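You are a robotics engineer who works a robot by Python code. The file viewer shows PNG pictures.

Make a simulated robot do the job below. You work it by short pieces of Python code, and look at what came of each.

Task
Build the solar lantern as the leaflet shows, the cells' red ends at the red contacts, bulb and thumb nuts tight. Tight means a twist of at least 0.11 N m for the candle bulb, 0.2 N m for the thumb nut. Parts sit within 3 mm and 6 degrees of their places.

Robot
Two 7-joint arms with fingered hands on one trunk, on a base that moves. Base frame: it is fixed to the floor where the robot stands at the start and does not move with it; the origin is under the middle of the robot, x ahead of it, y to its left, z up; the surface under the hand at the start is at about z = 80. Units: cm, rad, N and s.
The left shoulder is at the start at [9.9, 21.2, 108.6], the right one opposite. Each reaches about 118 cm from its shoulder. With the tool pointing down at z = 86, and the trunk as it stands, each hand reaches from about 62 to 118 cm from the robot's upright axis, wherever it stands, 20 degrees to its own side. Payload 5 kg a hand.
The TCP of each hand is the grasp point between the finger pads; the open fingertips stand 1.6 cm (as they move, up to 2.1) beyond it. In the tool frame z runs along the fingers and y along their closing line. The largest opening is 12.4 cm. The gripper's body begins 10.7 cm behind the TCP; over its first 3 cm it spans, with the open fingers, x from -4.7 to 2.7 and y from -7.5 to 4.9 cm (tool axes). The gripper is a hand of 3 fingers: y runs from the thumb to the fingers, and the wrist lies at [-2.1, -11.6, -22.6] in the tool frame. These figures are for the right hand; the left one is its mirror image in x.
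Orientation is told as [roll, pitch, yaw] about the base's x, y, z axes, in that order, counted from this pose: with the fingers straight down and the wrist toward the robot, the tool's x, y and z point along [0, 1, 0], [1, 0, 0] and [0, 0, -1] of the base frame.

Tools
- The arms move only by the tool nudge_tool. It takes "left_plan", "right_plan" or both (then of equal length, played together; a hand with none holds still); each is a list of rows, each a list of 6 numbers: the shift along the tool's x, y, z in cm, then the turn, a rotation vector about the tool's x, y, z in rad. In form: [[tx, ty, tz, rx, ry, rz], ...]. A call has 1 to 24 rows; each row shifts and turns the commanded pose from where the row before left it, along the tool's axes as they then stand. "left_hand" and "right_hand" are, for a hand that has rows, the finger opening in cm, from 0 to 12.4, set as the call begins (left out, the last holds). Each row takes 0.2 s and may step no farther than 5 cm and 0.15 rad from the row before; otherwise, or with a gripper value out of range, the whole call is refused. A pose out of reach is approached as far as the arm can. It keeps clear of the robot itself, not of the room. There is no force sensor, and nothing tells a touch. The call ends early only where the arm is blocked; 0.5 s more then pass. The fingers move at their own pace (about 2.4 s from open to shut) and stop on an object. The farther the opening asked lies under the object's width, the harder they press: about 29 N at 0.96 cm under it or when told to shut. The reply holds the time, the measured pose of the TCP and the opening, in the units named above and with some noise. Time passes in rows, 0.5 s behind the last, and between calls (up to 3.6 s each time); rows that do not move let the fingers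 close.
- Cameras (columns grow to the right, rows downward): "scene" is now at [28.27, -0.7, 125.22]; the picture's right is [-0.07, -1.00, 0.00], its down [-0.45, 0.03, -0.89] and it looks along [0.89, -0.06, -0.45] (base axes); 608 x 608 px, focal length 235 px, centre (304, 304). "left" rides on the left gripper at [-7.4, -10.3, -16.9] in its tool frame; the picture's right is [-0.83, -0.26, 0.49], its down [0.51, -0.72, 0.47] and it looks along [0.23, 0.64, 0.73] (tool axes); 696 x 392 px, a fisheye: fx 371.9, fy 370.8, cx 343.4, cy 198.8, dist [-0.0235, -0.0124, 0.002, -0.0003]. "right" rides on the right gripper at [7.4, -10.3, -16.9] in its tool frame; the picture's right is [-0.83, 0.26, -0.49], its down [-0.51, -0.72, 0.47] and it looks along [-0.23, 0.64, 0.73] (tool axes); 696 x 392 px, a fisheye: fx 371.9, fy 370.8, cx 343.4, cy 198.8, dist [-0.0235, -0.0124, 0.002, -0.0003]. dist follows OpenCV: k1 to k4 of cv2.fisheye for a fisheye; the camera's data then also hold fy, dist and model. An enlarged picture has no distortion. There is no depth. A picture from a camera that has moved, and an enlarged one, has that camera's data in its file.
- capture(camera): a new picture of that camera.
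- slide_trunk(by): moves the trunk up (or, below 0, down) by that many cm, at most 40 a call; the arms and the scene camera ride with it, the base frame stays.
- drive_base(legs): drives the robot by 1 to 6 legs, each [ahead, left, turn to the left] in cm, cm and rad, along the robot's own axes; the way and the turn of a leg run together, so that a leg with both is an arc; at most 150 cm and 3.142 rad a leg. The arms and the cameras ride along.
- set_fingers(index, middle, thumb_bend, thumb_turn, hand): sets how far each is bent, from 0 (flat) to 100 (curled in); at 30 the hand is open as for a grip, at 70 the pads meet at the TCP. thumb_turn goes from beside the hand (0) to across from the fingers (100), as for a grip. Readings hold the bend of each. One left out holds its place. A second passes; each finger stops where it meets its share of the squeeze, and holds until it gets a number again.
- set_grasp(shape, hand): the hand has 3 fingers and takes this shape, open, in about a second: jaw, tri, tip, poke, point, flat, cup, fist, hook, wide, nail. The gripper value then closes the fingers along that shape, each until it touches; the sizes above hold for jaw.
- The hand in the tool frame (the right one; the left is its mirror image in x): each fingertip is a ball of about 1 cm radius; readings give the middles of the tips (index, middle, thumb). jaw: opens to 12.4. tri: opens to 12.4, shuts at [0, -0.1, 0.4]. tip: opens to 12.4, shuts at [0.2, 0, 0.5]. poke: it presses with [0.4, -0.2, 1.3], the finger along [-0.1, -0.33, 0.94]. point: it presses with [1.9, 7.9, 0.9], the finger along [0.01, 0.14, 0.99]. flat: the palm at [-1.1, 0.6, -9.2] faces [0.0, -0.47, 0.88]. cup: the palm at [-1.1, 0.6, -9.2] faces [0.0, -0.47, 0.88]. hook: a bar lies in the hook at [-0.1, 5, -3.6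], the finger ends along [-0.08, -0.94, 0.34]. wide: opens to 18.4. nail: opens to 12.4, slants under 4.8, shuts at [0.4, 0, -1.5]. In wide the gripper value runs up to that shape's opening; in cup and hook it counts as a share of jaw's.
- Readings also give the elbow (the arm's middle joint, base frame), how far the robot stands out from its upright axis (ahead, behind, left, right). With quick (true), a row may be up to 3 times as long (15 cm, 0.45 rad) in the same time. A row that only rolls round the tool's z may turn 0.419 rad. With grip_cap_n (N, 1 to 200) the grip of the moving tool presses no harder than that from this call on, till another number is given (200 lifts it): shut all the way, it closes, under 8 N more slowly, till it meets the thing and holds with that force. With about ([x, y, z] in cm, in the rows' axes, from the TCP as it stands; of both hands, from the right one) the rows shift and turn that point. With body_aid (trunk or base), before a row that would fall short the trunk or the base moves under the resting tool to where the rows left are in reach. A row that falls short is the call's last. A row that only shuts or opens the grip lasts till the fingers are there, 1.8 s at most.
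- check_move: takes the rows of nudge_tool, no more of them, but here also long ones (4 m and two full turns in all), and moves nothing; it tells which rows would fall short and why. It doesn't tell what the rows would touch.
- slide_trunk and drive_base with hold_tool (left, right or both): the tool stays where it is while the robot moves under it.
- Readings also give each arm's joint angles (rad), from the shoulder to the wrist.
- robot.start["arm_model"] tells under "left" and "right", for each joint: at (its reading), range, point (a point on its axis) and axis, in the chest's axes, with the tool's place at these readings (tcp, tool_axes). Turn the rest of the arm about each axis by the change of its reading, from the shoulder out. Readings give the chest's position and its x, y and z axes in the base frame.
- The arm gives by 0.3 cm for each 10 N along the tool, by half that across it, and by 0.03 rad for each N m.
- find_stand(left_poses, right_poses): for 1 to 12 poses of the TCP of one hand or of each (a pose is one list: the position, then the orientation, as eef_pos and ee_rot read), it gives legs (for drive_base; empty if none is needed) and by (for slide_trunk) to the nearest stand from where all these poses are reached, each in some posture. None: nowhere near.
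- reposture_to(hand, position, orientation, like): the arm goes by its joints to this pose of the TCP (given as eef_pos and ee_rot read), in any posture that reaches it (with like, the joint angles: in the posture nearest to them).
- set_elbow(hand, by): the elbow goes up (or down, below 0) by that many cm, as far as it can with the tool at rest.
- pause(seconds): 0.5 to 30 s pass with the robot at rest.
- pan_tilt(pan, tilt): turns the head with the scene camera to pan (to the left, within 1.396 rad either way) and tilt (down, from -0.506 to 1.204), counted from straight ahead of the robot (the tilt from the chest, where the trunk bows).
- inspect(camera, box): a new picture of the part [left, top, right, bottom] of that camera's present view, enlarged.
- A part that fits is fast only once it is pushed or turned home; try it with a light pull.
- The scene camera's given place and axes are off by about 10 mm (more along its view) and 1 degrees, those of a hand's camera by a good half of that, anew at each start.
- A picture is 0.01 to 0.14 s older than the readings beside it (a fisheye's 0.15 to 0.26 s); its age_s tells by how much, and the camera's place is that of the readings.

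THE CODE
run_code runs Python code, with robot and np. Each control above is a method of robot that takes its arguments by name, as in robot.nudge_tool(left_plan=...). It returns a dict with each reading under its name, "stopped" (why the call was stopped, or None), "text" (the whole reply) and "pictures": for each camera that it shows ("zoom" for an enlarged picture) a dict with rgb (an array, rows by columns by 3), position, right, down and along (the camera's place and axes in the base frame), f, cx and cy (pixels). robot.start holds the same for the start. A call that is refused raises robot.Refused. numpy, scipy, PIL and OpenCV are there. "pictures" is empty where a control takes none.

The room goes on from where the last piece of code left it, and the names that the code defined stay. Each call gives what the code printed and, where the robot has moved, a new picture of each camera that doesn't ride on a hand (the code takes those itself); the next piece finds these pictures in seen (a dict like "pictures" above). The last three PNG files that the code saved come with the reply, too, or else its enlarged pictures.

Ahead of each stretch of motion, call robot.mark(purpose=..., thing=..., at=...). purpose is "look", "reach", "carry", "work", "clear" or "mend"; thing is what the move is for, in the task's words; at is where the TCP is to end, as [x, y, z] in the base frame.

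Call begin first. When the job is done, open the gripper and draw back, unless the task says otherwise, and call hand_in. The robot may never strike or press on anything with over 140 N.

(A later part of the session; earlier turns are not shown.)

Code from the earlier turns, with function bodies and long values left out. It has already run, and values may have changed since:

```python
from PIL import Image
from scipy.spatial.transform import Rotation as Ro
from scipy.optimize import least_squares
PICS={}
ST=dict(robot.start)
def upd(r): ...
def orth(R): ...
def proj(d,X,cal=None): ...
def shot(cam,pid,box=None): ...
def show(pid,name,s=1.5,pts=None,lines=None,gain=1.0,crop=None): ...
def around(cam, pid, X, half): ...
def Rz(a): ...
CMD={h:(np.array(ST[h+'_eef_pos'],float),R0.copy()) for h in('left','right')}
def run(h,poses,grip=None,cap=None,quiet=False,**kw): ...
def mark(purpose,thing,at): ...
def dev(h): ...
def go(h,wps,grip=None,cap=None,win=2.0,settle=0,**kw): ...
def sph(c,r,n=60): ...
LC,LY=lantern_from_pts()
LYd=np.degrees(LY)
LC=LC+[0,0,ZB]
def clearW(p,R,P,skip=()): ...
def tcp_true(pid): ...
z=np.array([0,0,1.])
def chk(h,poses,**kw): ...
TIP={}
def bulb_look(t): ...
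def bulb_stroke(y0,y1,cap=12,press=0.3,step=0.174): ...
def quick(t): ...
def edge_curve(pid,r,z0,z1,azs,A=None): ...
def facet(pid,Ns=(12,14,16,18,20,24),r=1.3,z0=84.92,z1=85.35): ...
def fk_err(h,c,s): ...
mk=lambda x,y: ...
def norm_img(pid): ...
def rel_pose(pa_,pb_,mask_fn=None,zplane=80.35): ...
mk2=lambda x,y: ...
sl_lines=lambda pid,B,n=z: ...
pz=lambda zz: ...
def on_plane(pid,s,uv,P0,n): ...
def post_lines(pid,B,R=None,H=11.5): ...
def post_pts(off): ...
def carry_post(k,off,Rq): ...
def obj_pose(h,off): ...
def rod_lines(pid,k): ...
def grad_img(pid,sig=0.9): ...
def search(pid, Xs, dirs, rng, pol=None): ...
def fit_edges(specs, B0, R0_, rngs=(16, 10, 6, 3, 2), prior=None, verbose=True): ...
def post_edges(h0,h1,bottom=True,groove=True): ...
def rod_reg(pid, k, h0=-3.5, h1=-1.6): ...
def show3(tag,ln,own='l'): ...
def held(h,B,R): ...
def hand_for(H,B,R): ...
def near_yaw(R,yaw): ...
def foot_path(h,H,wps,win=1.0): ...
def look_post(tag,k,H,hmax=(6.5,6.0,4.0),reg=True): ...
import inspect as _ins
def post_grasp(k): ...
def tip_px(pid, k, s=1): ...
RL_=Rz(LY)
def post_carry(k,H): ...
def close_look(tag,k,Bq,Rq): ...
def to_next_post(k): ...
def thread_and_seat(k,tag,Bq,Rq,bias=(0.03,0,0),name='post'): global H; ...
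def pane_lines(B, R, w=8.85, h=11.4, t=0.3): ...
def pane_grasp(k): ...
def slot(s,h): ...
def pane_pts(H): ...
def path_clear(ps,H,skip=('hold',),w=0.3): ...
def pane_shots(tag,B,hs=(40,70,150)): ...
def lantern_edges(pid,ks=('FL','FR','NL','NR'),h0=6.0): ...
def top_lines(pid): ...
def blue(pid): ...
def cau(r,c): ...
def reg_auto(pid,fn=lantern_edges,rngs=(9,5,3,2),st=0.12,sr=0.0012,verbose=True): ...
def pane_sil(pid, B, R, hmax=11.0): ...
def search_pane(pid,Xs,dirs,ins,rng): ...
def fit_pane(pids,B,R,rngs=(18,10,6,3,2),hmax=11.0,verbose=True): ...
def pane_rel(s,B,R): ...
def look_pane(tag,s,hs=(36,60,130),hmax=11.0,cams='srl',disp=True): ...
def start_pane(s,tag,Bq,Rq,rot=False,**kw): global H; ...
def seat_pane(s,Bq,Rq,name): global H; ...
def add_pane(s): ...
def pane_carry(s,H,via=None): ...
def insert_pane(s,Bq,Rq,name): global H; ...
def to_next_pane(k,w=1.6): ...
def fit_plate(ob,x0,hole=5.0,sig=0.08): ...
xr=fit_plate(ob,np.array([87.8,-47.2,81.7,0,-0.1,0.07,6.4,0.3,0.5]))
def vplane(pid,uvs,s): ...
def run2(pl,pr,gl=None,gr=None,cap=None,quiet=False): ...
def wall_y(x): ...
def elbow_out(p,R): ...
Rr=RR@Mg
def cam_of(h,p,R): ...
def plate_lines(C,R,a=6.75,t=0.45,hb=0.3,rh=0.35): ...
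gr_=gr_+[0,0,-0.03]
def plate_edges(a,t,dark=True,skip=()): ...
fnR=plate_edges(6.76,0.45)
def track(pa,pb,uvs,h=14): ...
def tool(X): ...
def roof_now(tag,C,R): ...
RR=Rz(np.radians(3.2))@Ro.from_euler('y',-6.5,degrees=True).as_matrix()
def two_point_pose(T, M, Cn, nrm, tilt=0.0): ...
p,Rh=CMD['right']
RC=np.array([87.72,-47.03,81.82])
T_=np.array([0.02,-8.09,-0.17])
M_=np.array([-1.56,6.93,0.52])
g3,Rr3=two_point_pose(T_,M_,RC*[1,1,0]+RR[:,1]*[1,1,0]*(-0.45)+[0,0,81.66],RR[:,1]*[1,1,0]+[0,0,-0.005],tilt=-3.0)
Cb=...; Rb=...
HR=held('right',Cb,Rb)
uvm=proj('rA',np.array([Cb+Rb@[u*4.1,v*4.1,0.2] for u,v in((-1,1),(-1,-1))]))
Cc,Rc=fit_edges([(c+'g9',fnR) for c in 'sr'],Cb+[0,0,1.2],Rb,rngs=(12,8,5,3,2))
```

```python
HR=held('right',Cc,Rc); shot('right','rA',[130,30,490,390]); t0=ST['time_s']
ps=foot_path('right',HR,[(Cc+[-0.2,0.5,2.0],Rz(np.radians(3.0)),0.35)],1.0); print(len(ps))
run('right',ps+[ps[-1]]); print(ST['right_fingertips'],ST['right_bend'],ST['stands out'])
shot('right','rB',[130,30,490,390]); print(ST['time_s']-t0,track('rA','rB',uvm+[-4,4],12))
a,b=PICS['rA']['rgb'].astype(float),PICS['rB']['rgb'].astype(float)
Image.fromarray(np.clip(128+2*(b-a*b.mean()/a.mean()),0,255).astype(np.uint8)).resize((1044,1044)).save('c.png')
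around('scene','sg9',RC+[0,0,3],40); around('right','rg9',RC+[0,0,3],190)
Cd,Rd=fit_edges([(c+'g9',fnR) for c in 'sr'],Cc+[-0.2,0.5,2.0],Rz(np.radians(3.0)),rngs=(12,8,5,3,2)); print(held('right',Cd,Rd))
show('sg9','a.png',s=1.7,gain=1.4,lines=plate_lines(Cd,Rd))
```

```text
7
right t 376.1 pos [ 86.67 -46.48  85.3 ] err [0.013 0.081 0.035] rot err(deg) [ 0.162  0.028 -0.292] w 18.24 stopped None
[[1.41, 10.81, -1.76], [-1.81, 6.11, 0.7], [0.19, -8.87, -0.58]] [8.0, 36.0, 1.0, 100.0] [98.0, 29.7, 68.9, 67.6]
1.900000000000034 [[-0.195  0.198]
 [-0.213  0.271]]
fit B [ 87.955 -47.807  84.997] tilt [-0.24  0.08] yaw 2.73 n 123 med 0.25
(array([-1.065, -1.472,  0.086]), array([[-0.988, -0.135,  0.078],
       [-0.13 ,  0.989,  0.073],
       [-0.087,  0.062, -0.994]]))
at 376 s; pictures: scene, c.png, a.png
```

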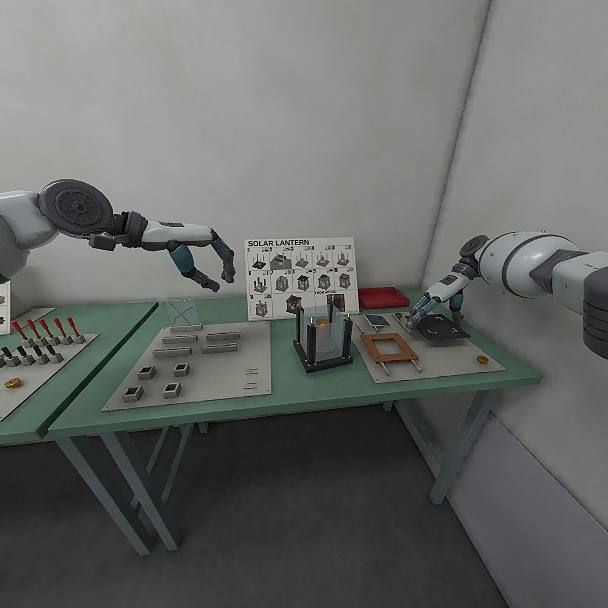

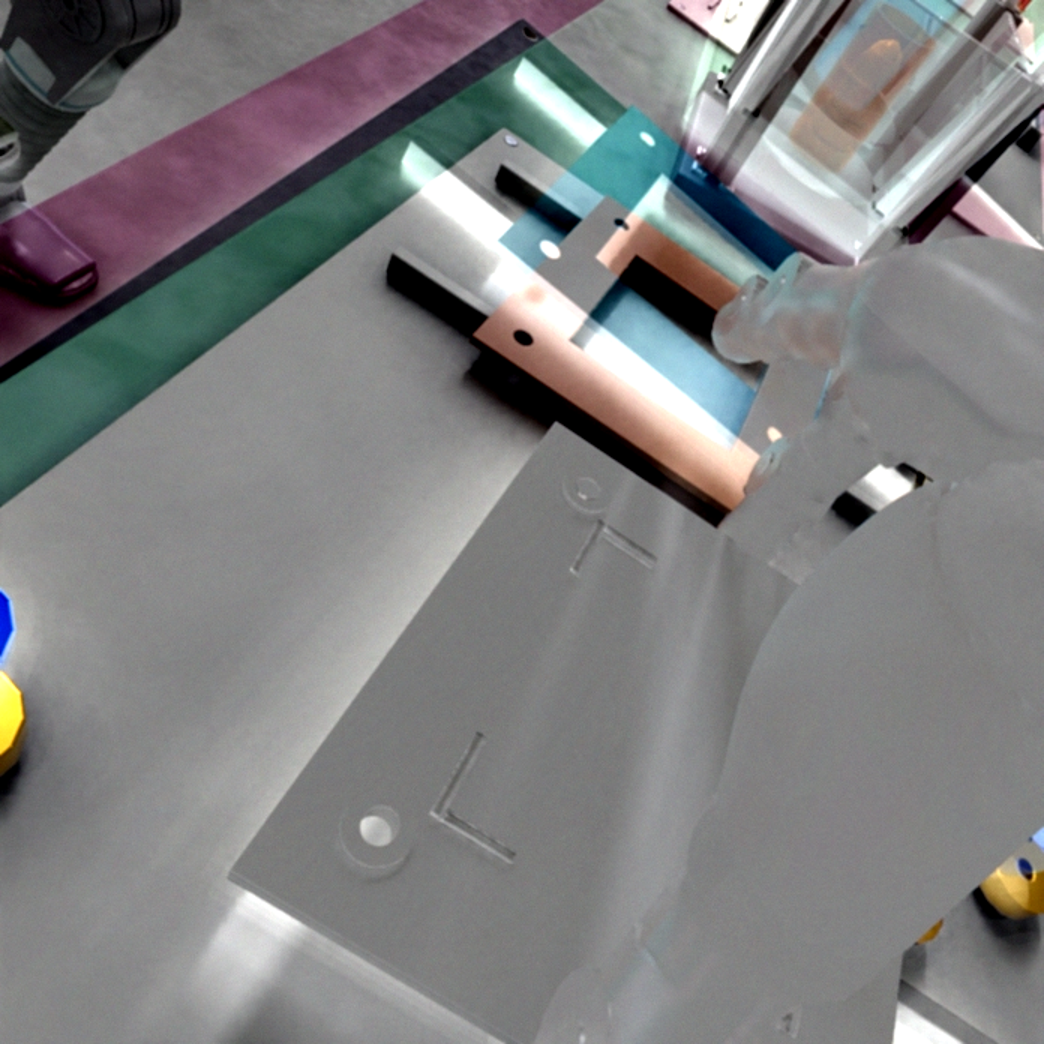

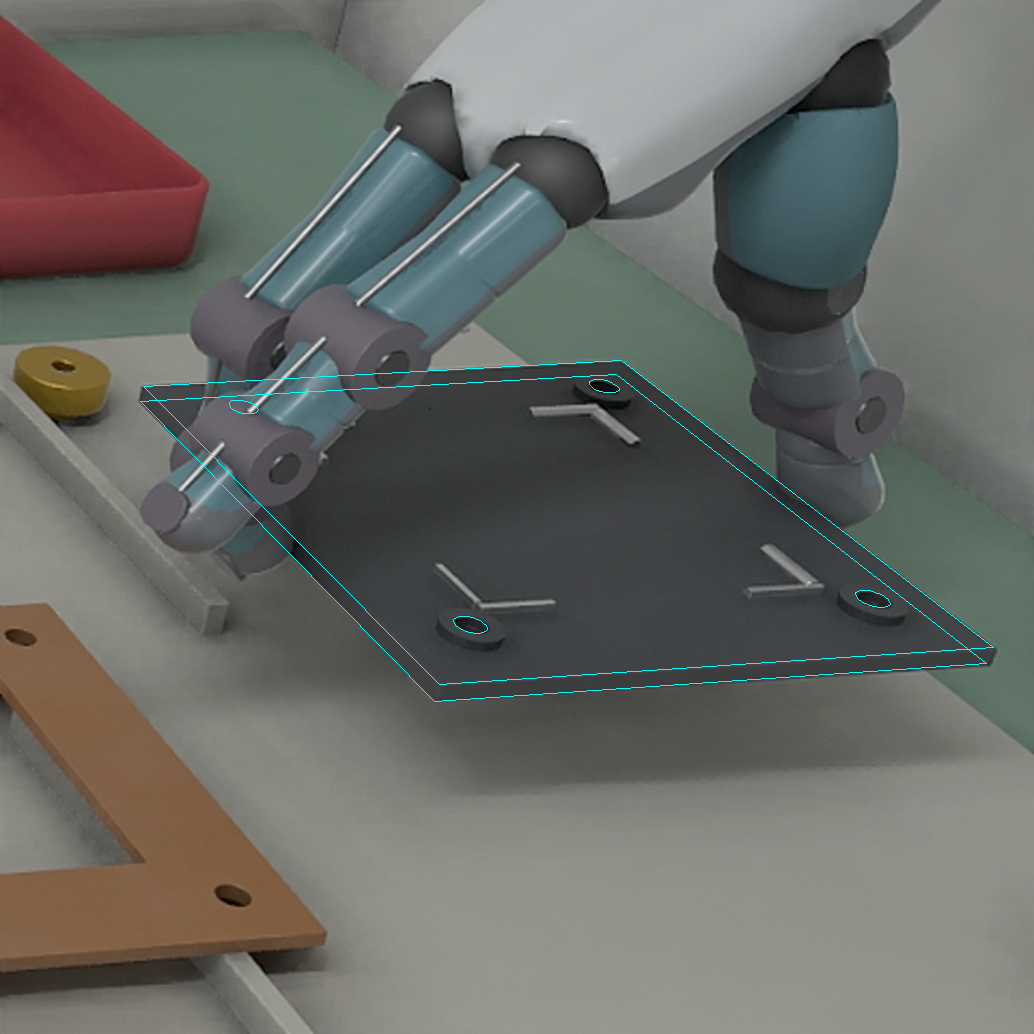

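```python
HR=(0.5*(HR[0]+held('right',Cd,Rd)[0]),held('right',Cd,Rd)[1])
C0=CMD['right'][0]+CMD['right'][1]@HR[0]; A=LC*[1,1,0]+[0,0,96.26+0.45+0.6]
wps=[(C0+[-0.5,2,6],None,2.6),(np.array([85.5,-35,98.5]),Rz(np.radians(7)),3.4),(A+[0.6,-6,2.4],RL_,3.6),(A+[0,0,1.8],None,2.4),(A,None,0.8)]
ps=foot_path('right',HR,wps,2.0)
def plate_pts(H,a,t): return np.array([H[0]+H[1]@np.array([u,v,-t]) for u in np.linspace(-a,a,19) for v in np.linspace(-a,a,19)])
Pw={'plate':plate_pts(HR,6.76,0.45),'tips':np.vstack([sph(np.array(t),1.15,60) for t in ST['right_fingertips']])}
print(len(ps),[min(v[0] for v in clearW(p,R,Pw).values()) for p,R in ps],[elbow_out(*q)[1] for q in ps]); r=chk('right',ps)
assert 'every row' in r['text']
mark('carry','roof plate',ps[-1][0]); run('right',ps+[ps[-1]]*2); print(ST['right_fingertips'],ST['stands out'],ST['right_elbow'])
def shots_top(tag,Cz,hs=(44,80,175)):
    for cam,hf,dz in zip(('scene','left','right'),hs,(-3,-3,-3)): around(cam,cam[0]+tag,Cz+[0,0,dz],hf)
shots_top('r1',A)
for c,nm,s_ in zip('slr',('a.png','b.png','c.png'),(1.7,1.5,1.5)): show(c+'r1',nm,s=s_,gain=1.4,lines=top_lines(c+'r1')+plate_lines(A,RL_))
```

```text
19 [3.52, 4.95, 6.78, 8.61, 10.46, 10.61, 8.57, 6.6, 4.81, 4.42, 2.61, 2.73, 2.85, 2.74, 2.49, 2.04, 1.33, 0.75, 0.56] [np.float64(14.3), np.float64(13.7), np.float64(13.0), np.float64(12.4), np.float64(12.0), np.float64(11.8), np.float64(11.9), np.float64(12.2), np.float64(12.5), np.float64(13.1), np.float64(14.0), np.float64(15.0), np.float64(16.0), np.float64(17.0), np.float64(17.8), np.float64(18.3), np.float64(18.3), np.float64(18.3), np.float64(18.2)]
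right hand would fall short: row 16 (row 16: joint 2 at its end (1 is at the shoulder); short by 1.6 cm and 0.0 rad; another posture of the arm reaches the last pose; with body_aid the robot looks for a place from which the rows are in reach)
right fingertips at the last pose, as now bent (base frame): [[75.7, -0.1, 100.2], [80.1, -3.2, 97.1], [83.8, -17.9, 97.5]]
Traceback (most recent call last):
  File "code220", line 8, in <module>
    assert 'every row' in r['text']
           ^^^^^^^^^^^^^^^^^^^^^^^^
AssertionError
at 376 s; pictures: scene
```

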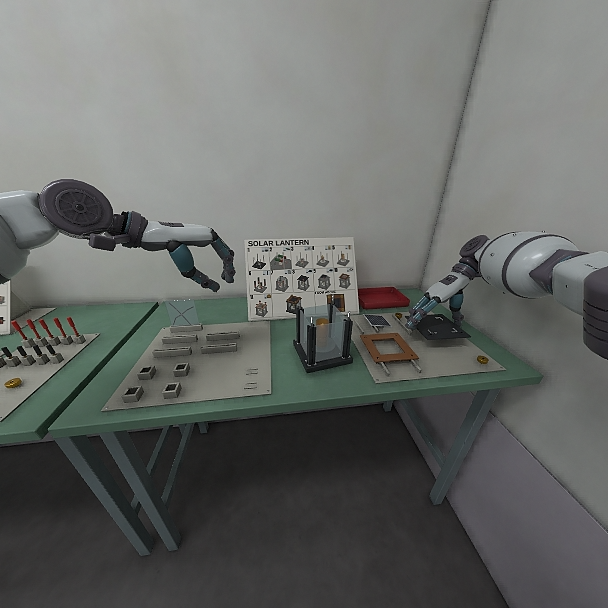

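```python
print(ST['right_joint angles'],ST['right_elbow'],ST['left_joint angles'],ST['left_elbow'])
AM=robot.start['arm_model']
def fk_full(h,q,ch=None):
    m=AM[h]; R=np.eye(3); t=np.zeros(3); pts=[]
    for i in range(7):
        P=np.array(m['point'][i]); a=np.array(m['axis'][i]); pts.append(R@P+t); Ri=Ro.from_rotvec(a/np.linalg.norm(a)*(q[i]-m['at'][i])).as_matrix()
        t=R@(P-Ri@P)+t; R=R@Ri
    cp,cR=ch or (np.array(ST['chest position']),orth(np.array(ST['chest axes']).T))
    return cp+cR@(R@np.array(m['tcp'])+t),cR@R@orth(np.array(m['tool_axes']).T),np.array([cp+cR@p for p in pts])
p,R,pts=fk_full('right',ST['right_joint angles']); print(p,CMD['right'][0],pts[3],np.abs(R-CMD['right'][1]).max())
def ik(h,p,R,q0,ez=None,w=0.02):
    def f(q):
        a,b,pts=fk_full(h,q); return np.r_[a-p,30*Ro.from_matrix(b@R.T).as_rotvec(),w*(q-q0),0 if ez is None else 0.3*(pts[3][2]-ez)]
    s=least_squares(f,q0); return s.x,np.linalg.norm(s.fun[:6])
q=np.array(ST['right_joint angles'])
for pp in ps[::3]:
    q,e=ik('right',*pp,q); print(np.round(pp[0],1),np.round(q,2),np.round(fk_full('right',q)[2][3],1))
for ez in(130,125,120,115,110,105,100,95):
    q,e=ik('right',*ps[-1],q,ez); print(ez,np.round(q,2),np.round(fk_full('right',q)[2][3],1),round(e,3))
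```

```text
[-0.848, 2.492, 1.147, 0.497, 2.585, -1.775, -1.878] [49.93, -47.57, 110.21] [2.388, 1.044, -1.539, 1.84, 1.923, -0.674, -0.243] [36.52, 60.8, 113.25]
[ 86.727 -46.645  85.364] [ 86.657 -46.561  85.265] [ 50.1   -47.445 110.408] 0.004784550528628473
[ 86.6 -46.4  85.9] [-0.84  2.48  1.15  0.52  2.58 -1.77 -1.87] [ 49.9 -47.8 110.8]
[ 85.9 -43.2  92.1] [-0.73  2.44  1.15  0.68  2.58 -1.75 -1.75] [ 48.2 -49.4 114.8]
[ 84.5 -35.4  97.5] [-0.63  2.43  1.16  0.89  2.59 -1.69 -1.62] [ 47.2 -49.7 118.5]
[ 82.9 -25.7  99.2] [-0.59  2.47  1.18  1.06  2.61 -1.6  -1.52] [ 47.7 -48.3 120.3]
[ 81.4 -15.9  99.8] [-0.58  2.55  1.2   1.16  2.63 -1.52 -1.44] [ 49.4 -45.2 121.5]
[80.7 -9.8 99. ] [-0.59  2.6   1.21  1.2   2.63 -1.44 -1.39] [ 50.7 -42.8 121.6]
[80.7 -9.5 97.5] [-0.6   2.6   1.2   1.21  2.63 -1.42 -1.4 ] [ 50.9 -42.8 121. ]
130 [-0.38  2.75  0.71  1.21  3.05 -1.34 -1.66] [ 49.7 -37.3 130. ] 0.0
125 [-0.5   2.65  0.99  1.21  2.8  -1.37 -1.5 ] [ 50.4 -41.1 125. ] 0.0
120 [-0.63  2.59  1.26  1.21  2.59 -1.43 -1.37] [ 51.  -43.1 120. ] 0.0
115 [-0.77  2.57  1.52  1.21  2.4  -1.51 -1.27] [ 51.7 -43.9 115. ] 0.0
110 [-0.91  2.58  1.77  1.21  2.22 -1.61 -1.18] [ 52.4 -43.6 110. ] 0.0
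105 [-1.05  2.62  2.03  1.21  2.04 -1.72 -1.11] [ 53.  -42.1 105. ] 0.0
100 [-1.18  2.7   2.3   1.21  1.85 -1.86 -1.05] [ 53.7 -39.2 100. ] 0.0
95 [-1.3   2.83  2.61  1.21  1.61 -2.04 -1.02] [ 54.3 -34.   95. ] 0.0
at 376 s; pictures: none, as the robot has not moved
```

```python
C_,R_=xr[:3],Ro.from_rotvec(xr[3:6]).as_matrix()
for nm,uvs in(('FL',[(410,264),(481,303),(387,331)]),('FR',[(735,436),(666,402),(712,500)]),('NR',[(641,773),(567,739),(657,698)]),('NL',[(284,602),(362,640),(313,529)])):
    print(nm,[np.round((R_.T@(on_plane('rx_roof',1.5,uv,C_+R_[:,2]*0.2,R_[:,2])-C_))[:2],2) for uv in uvs])
RA=Rz(LY-np.pi/2); Ry=lambda d:Rz(np.radians(d))
wps=[(C0+[-0.5,3,6],Ry(-3),2.6),(np.array([86.5,-33,98.8]),Ry(-25),3.4),(A+[1.0,-7,2.6],Ry(-66),3.6),(A+[0,0,2.0],RA,2.4),(A,None,0.8)]
ps=foot_path('right',HR,wps,2.0)
print(len(ps),[min(v[0] for v in clearW(p,R,Pw).values()) for p,R in ps],[float(elbow_out(*q)[1]) for q in ps]); r=chk('right',ps+[hand_for(HR,A-[0,0,3.6],RA)])
q=np.array(ST['right_joint angles'])
for pp in ps[::3]+[hand_for(HR,A-[0,0,3.6],RA)]:
    q,e=ik('right',*pp,q); print(np.round(pp[0],1),np.round(q,2),np.round(fk_full('right',q)[2][3],1))
```

```text
FL [array([4.35, 4.23]), array([4.31, 2.41]), array([2.59, 4.19])]
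FR [array([ 4.35, -4.31]), array([ 4.29, -2.45]), array([ 2.58, -4.19])]
NR [array([-4.07, -4.31]), array([-4.1 , -2.49]), array([-2.36, -4.2 ])]
NL [array([-4.09,  4.23]), array([-4.1 ,  2.42]), array([-2.36,  4.2 ])]
20 [3.49, 4.7, 6.45, 8.36, 10.22, 9.64, 8.54, 6.87, 5.62, 5.01, 3.54, 2.89, 2.58, 2.56, 2.84, 2.6, 2.09, 1.34, 0.76, 0.56] [14.1, 12.9, 11.7, 10.4, 9.1, 8.2, 7.6, 7.0, 6.3, 5.9, 5.7, 5.9, 6.5, 7.4, 8.4, 9.4, 9.9, 9.9, 9.9, 9.9]
every row is in reach
right fingertips at the last pose, as now bent (base frame): [[92.5, -4.1, 96.6], [89.4, -8.5, 93.5], [74.7, -12.2, 93.9]]
[ 86.6 -46.3  85.8] [-0.83  2.48  1.15  0.53  2.58 -1.76 -1.86] [ 49.7 -48.  110.9]
[ 86.3 -42.3  91.8] [-0.71  2.39  1.14  0.79  2.59 -1.61 -1.61] [ 46.6 -51.4 115.3]
[ 86.1 -34.   97.3] [-0.56  2.32  1.12  1.11  2.57 -1.31 -1.21] [ 43.1 -54.  119.5]
[ 85.1 -25.4  99.4] [-0.4   2.29  0.99  1.43  2.45 -0.92 -0.71] [ 40.2 -55.  124. ]
[ 83.9 -17.1 100. ] [-0.11  2.48  0.62  1.68  2.34 -0.49 -0.1 ] [ 38.8 -48.8 135. ]
[ 83.1 -10.2  99.5] [ 0.03  2.79  0.38  1.77  2.43 -0.24  0.23] [ 38.7 -36.2 143.7]
[83.  -9.1 97.7] [ 0.02  2.86  0.34  1.79  2.45 -0.17  0.29] [ 39.3 -33.3 144.3]
[83.  -9.1 93.9] [-0.02  2.89  0.3   1.81  2.45 -0.09  0.3 ] [ 41.  -31.9 143.4]
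at 376 s; pictures: scene
```

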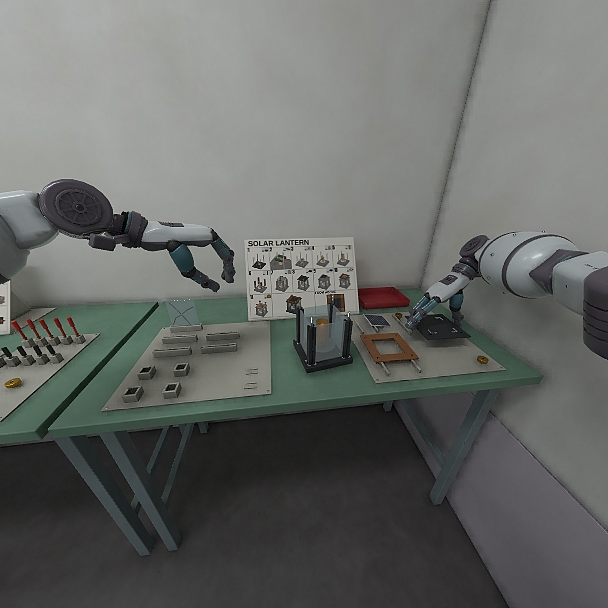

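```python
mark('carry','roof plate',ps[-1][0])
r=run('right',ps+[ps[-1]]*2)
print(ST['right_joint angles'],ST['right_elbow']); dev('right')
RA=CMD['right'][1]@HR[1]; A=CMD['right'][0]+CMD['right'][1]@HR[0]; print(A)
def shots_top(tag,C,R,hs=(42,110,170),lines=None):
    out=[]
    for cam,half in zip(('scene','left','right'),hs):
        pid=cam[0]+tag; around(cam,pid,C,half); 
        try: reg_auto(pid)
        except Exception as e: print('reg fail',pid,e)
        out.append(pid)
    return out
pids=shots_top('roofA',A-np.array([0,0,2.5]),RA)
for pid in pids:
    H_,W_=PICS[pid]['rgb'].shape[:2]
    show(pid,pid+'.png',s=1.7 if pid[0]=='s' else 1.5,lines=plate_lines(A,RA),pts=list(TIP.values()),gain=1.3)
```

```text
right t 380.9 pos [83.11 -9.11 97.49] err [ 0.13  -0.015  0.007] rot err(deg) [ 0.018 -0.342  0.103] w 18.24 stopped None
[-0.286, 2.477, 0.901, 1.792, 1.557, -0.637, 0.827] [42.77, -48.41, 130.61]
  dev right [83.142 -9.121 97.577] off [ 0.162 -0.026  0.094] [ 0.13  -0.291  0.155]
[ 82.053 -10.466  97.31 ]
  reg sroofA [-0.032  0.039 -0.01 ] [ 0.01  0.01 -0.03] n 74 med 0.28
  reg lroofA [-0.112 -0.038 -0.026] [ 0.    0.01 -0.05] n 68 med 0.38
  reg rroofA [-0.126  0.067 -0.029] [0.   0.02 0.01] n 16 med 0.36
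at 381 s; pictures: scene, sroofA.png, lroofA.png, rroofA.png
```

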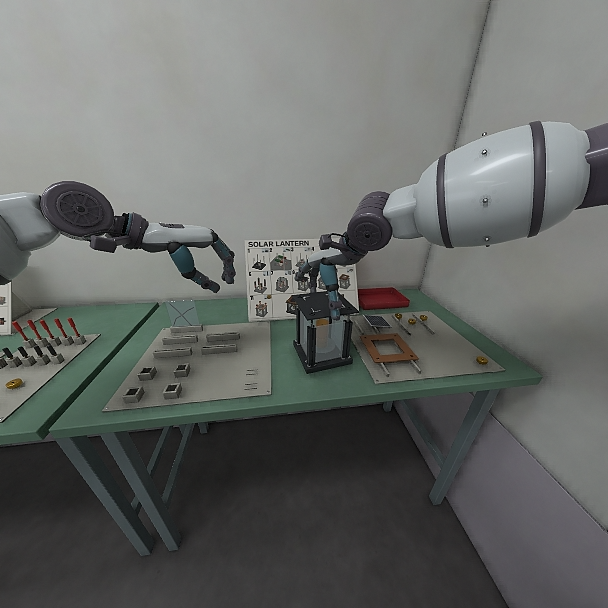

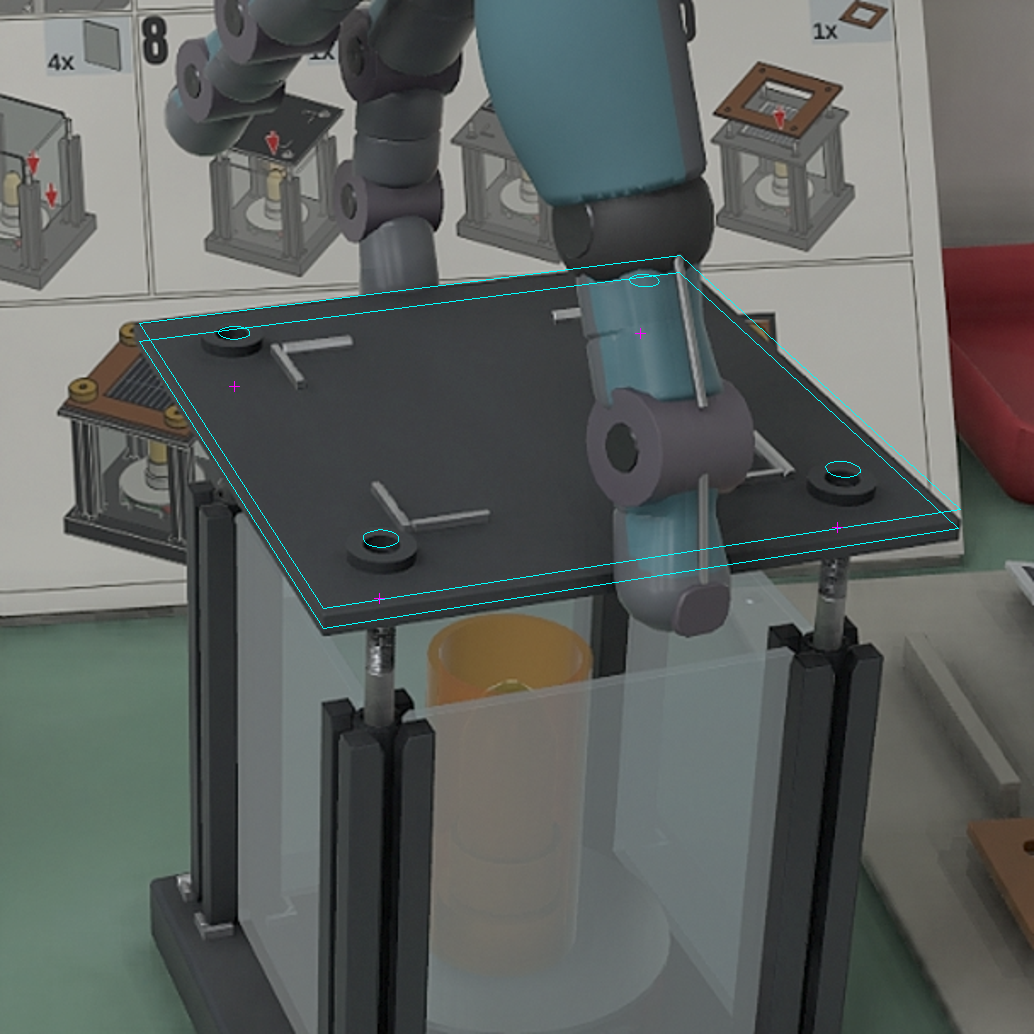

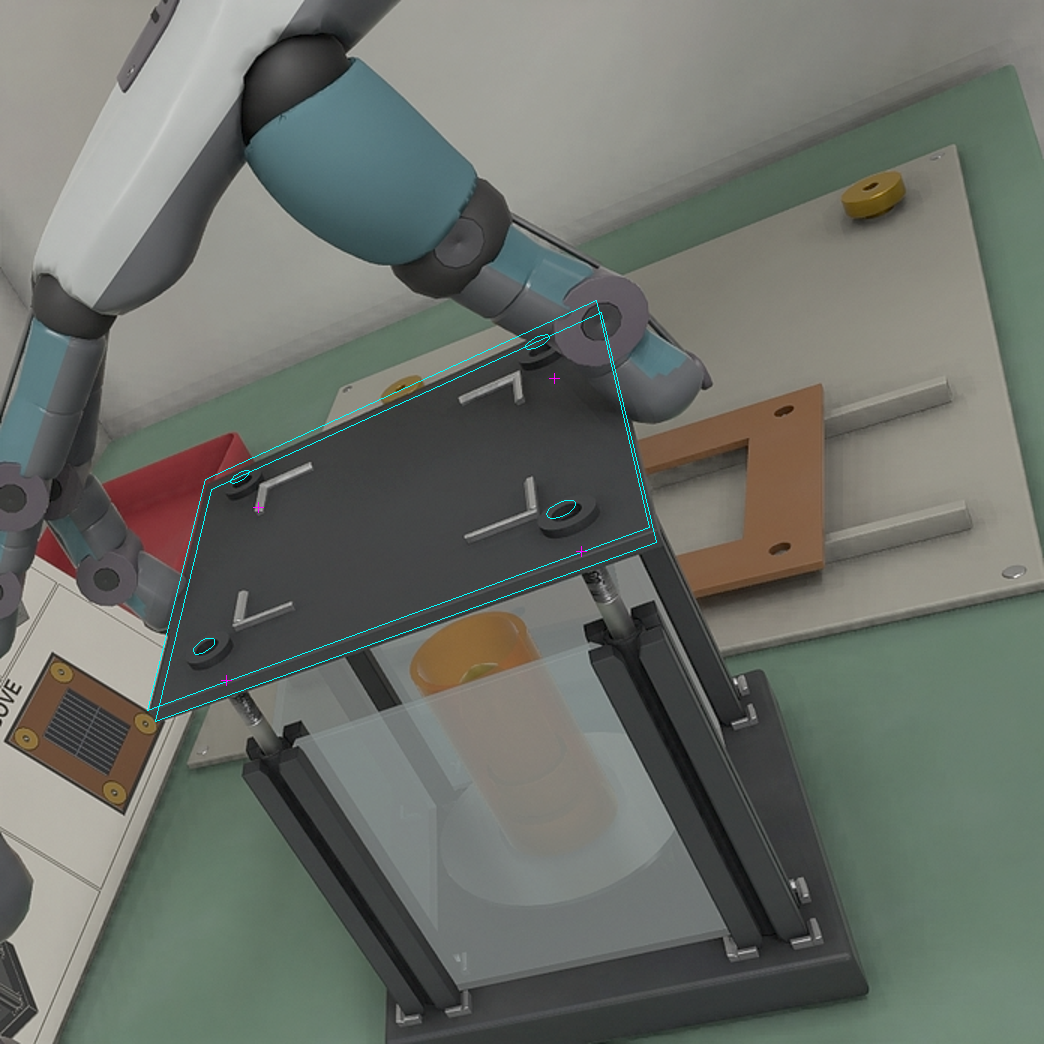

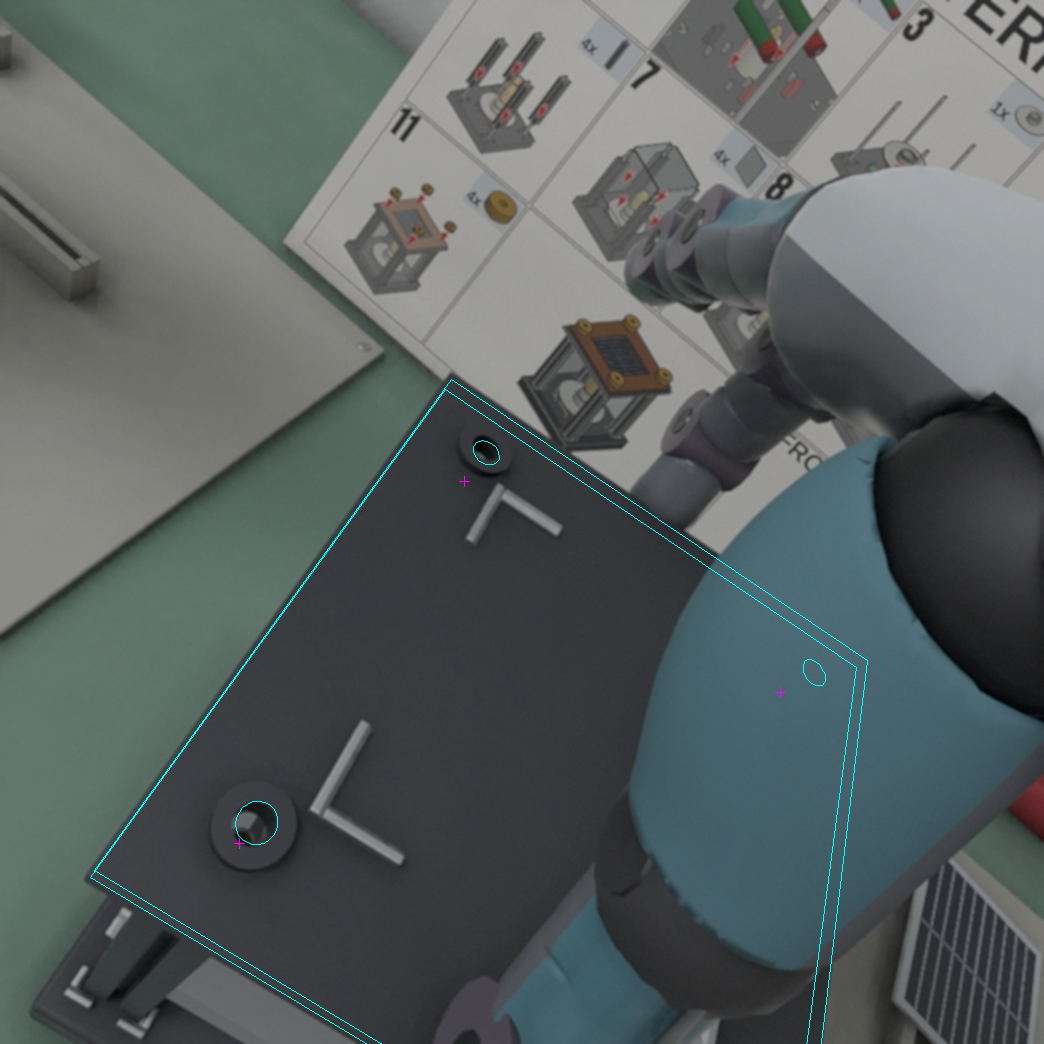

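```python
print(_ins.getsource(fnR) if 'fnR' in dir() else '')
B1,R1=fit_edges([(p,fnR) for p in ('sroofA','lroofA')],A,RA,rngs=(12,8,5,3,2))
B2,R2=fit_edges([(p,fnR) for p in ('sroofA','lroofA','rroofA')],A,RA,rngs=(12,8,5,3,2))
for B_,R_ in((B1,R1),(B2,R2)):
    print('local',RL_.T@(B_-A),'yaw',np.degrees(np.arctan2(R_[1,0],R_[0,0]))+90-LYd)
for pid in pids:
    show(pid,pid+'.png',s=1.7 if pid[0]=='s' else 1.5,lines=plate_lines(B2,R2)+rod_lines() if False else plate_lines(B2,R2),pts=list(TIP.values()),gain=1.5)
```

```text
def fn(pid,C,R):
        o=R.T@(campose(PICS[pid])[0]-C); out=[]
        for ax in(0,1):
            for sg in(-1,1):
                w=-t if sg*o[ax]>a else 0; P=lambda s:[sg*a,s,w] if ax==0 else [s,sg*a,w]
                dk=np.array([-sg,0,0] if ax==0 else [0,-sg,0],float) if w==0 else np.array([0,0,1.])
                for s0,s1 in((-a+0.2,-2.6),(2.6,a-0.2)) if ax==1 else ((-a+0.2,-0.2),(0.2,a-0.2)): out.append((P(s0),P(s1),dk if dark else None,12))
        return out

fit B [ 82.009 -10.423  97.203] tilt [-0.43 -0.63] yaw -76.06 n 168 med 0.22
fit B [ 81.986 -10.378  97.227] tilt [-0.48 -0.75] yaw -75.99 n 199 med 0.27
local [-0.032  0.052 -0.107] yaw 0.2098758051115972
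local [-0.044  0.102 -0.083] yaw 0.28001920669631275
at 381 s; pictures: sroofA.png, lroofA.png, rroofA.png
```

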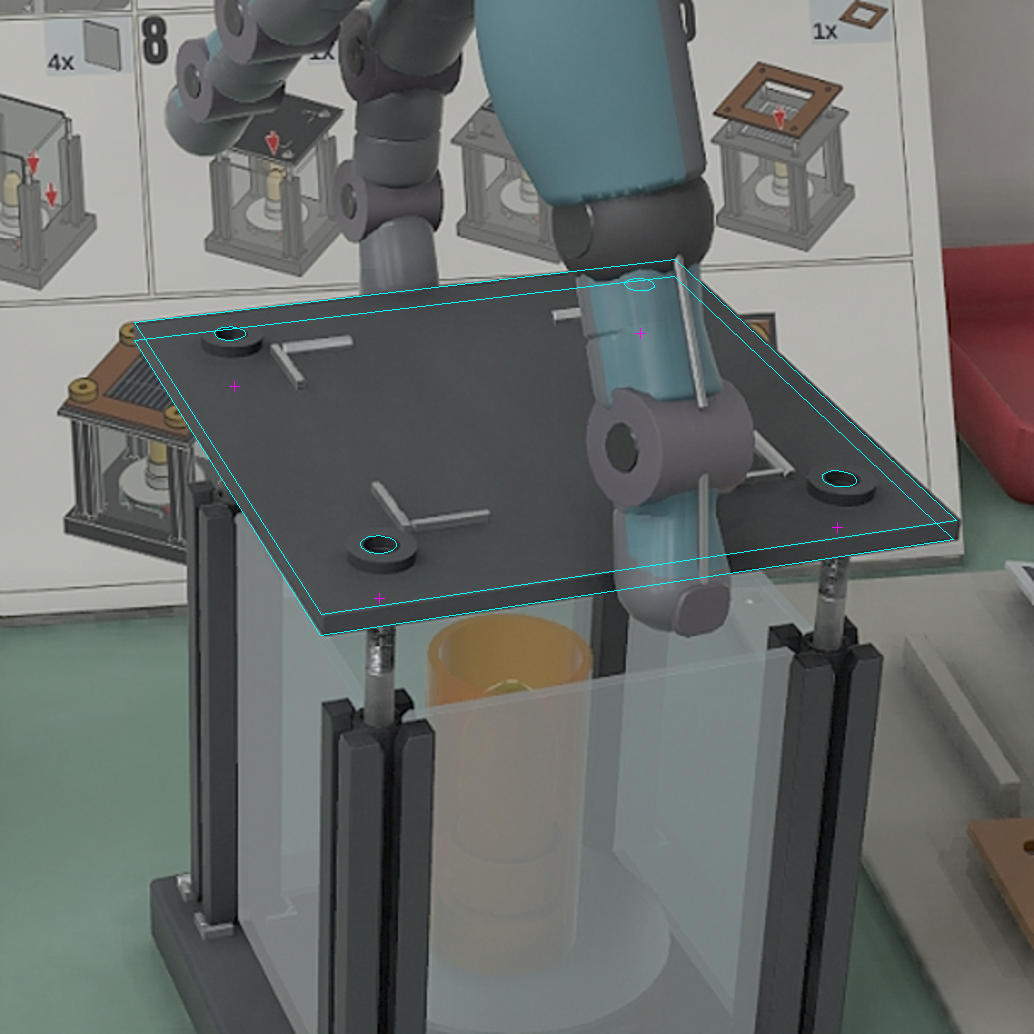

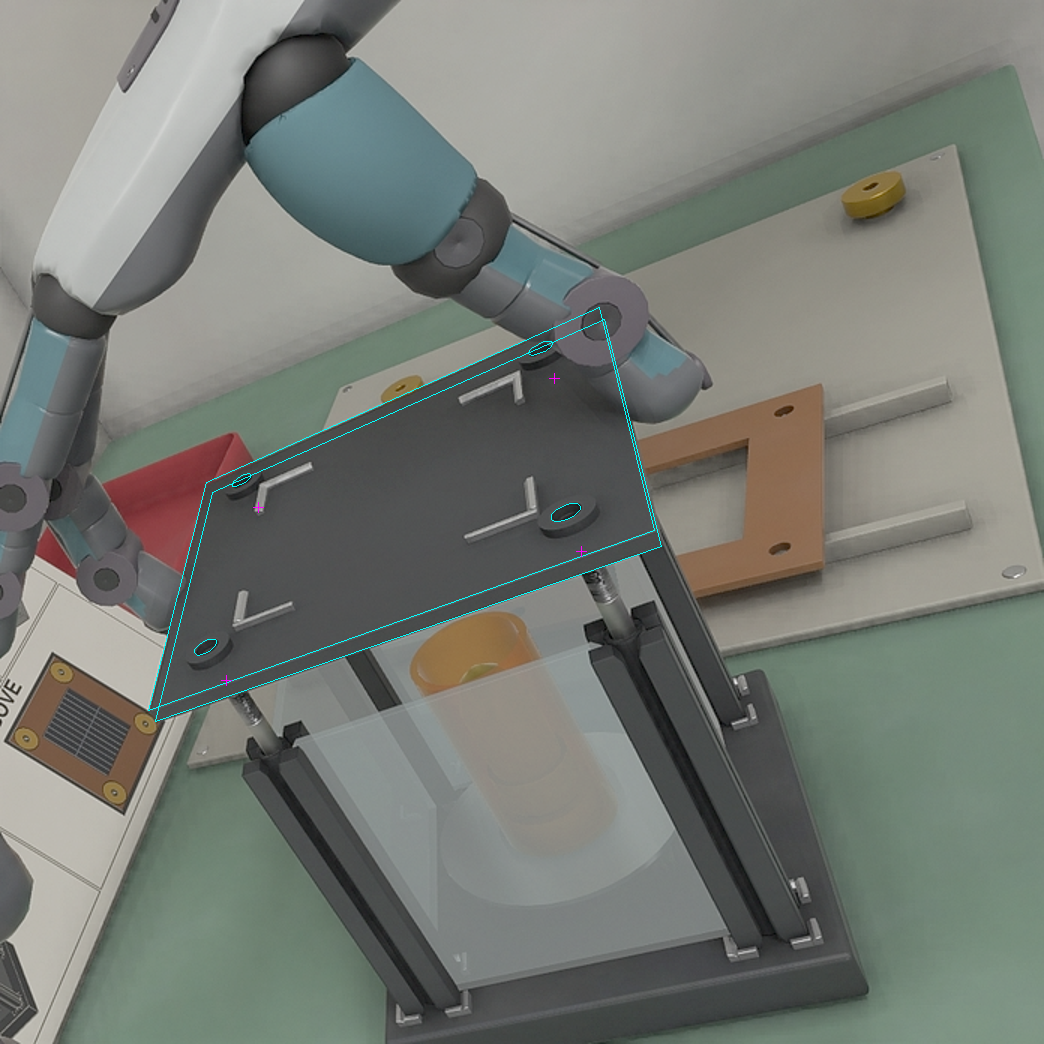

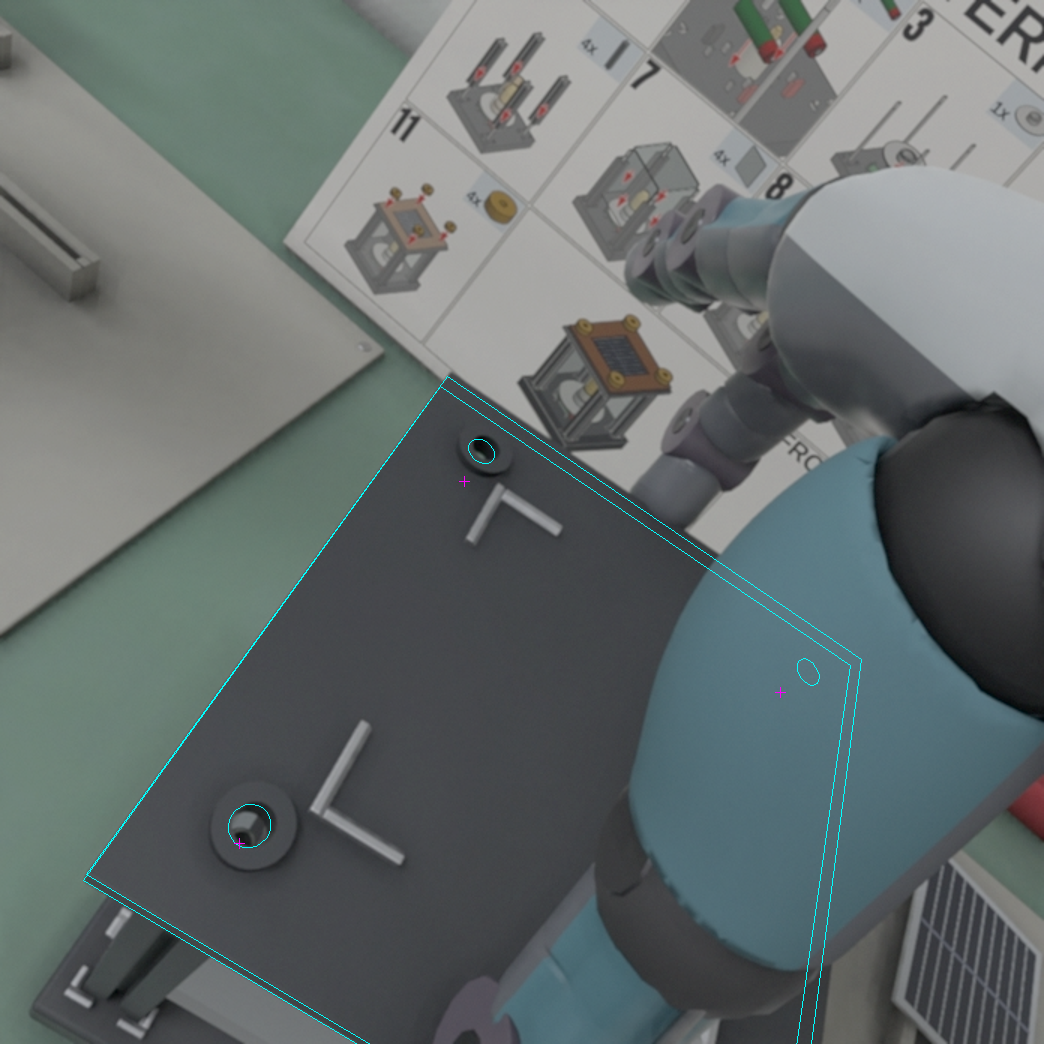

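```python
HR=held('right',B1,R1)
p0,Rc=CMD['right']
d=np.array([A[0]-B1[0],A[1]-B1[1],0])*np.array([0.7,1,0])
print(d)
mark('carry','roof plate',p0+d+np.array([0,0,-3.25]))
ps=[(p0+d+np.array([0,0,-z_]),Rc) for z_ in (0.15,0.35,0.55,0.75,0.95)]
r=run('right',ps+[ps[-1]]); dev('right')
Bn=CMD['right'][0]+CMD['right'][1]@HR[0]; Rn=CMD['right'][1]@HR[1]
pids=shots_top('roofB',Bn-np.array([0,0,1.5]),Rn)
B1,R1=fit_edges([(p,fnR) for p in pids[:2]],Bn,Rn,rngs=(12,8,5,3,2)); print(B1-Bn)
for pid in pids:
    show(pid,pid+'.png',s=1.7 if pid[0]=='s' else 1.5,lines=plate_lines(Bn,Rn),pts=list(TIP.values()),gain=1.5)
```

```text
[ 0.03  -0.043  0.   ]
right t 382.3 pos [83.09 -9.11 96.61] err [0.079 0.028 0.077] rot err(deg) [-0.024 -0.235  0.103] w 18.24 stopped None
  dev right [83.21  -9.133 96.519] off [ 0.199  0.005 -0.015] [ 0.108 -0.251  0.133]
  reg sroofB [-0.033  0.032 -0.008] [ 0.01  0.01 -0.02] n 74 med 0.23
  reg lroofB [-0.111 -0.021 -0.051] [ 0.01  0.01 -0.05] n 72 med 0.45
  reg rroofB [-0.126  0.059 -0.038] [0.01 0.02 0.  ] n 21 med 0.22
fit B [ 82.003 -10.397  96.304] tilt [-0.93 -0.96] yaw -75.7 n 166 med 0.32
[-0.037  0.069  0.051]
at 382 s; pictures: scene, sroofB.png, lroofB.png, rroofB.png
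```

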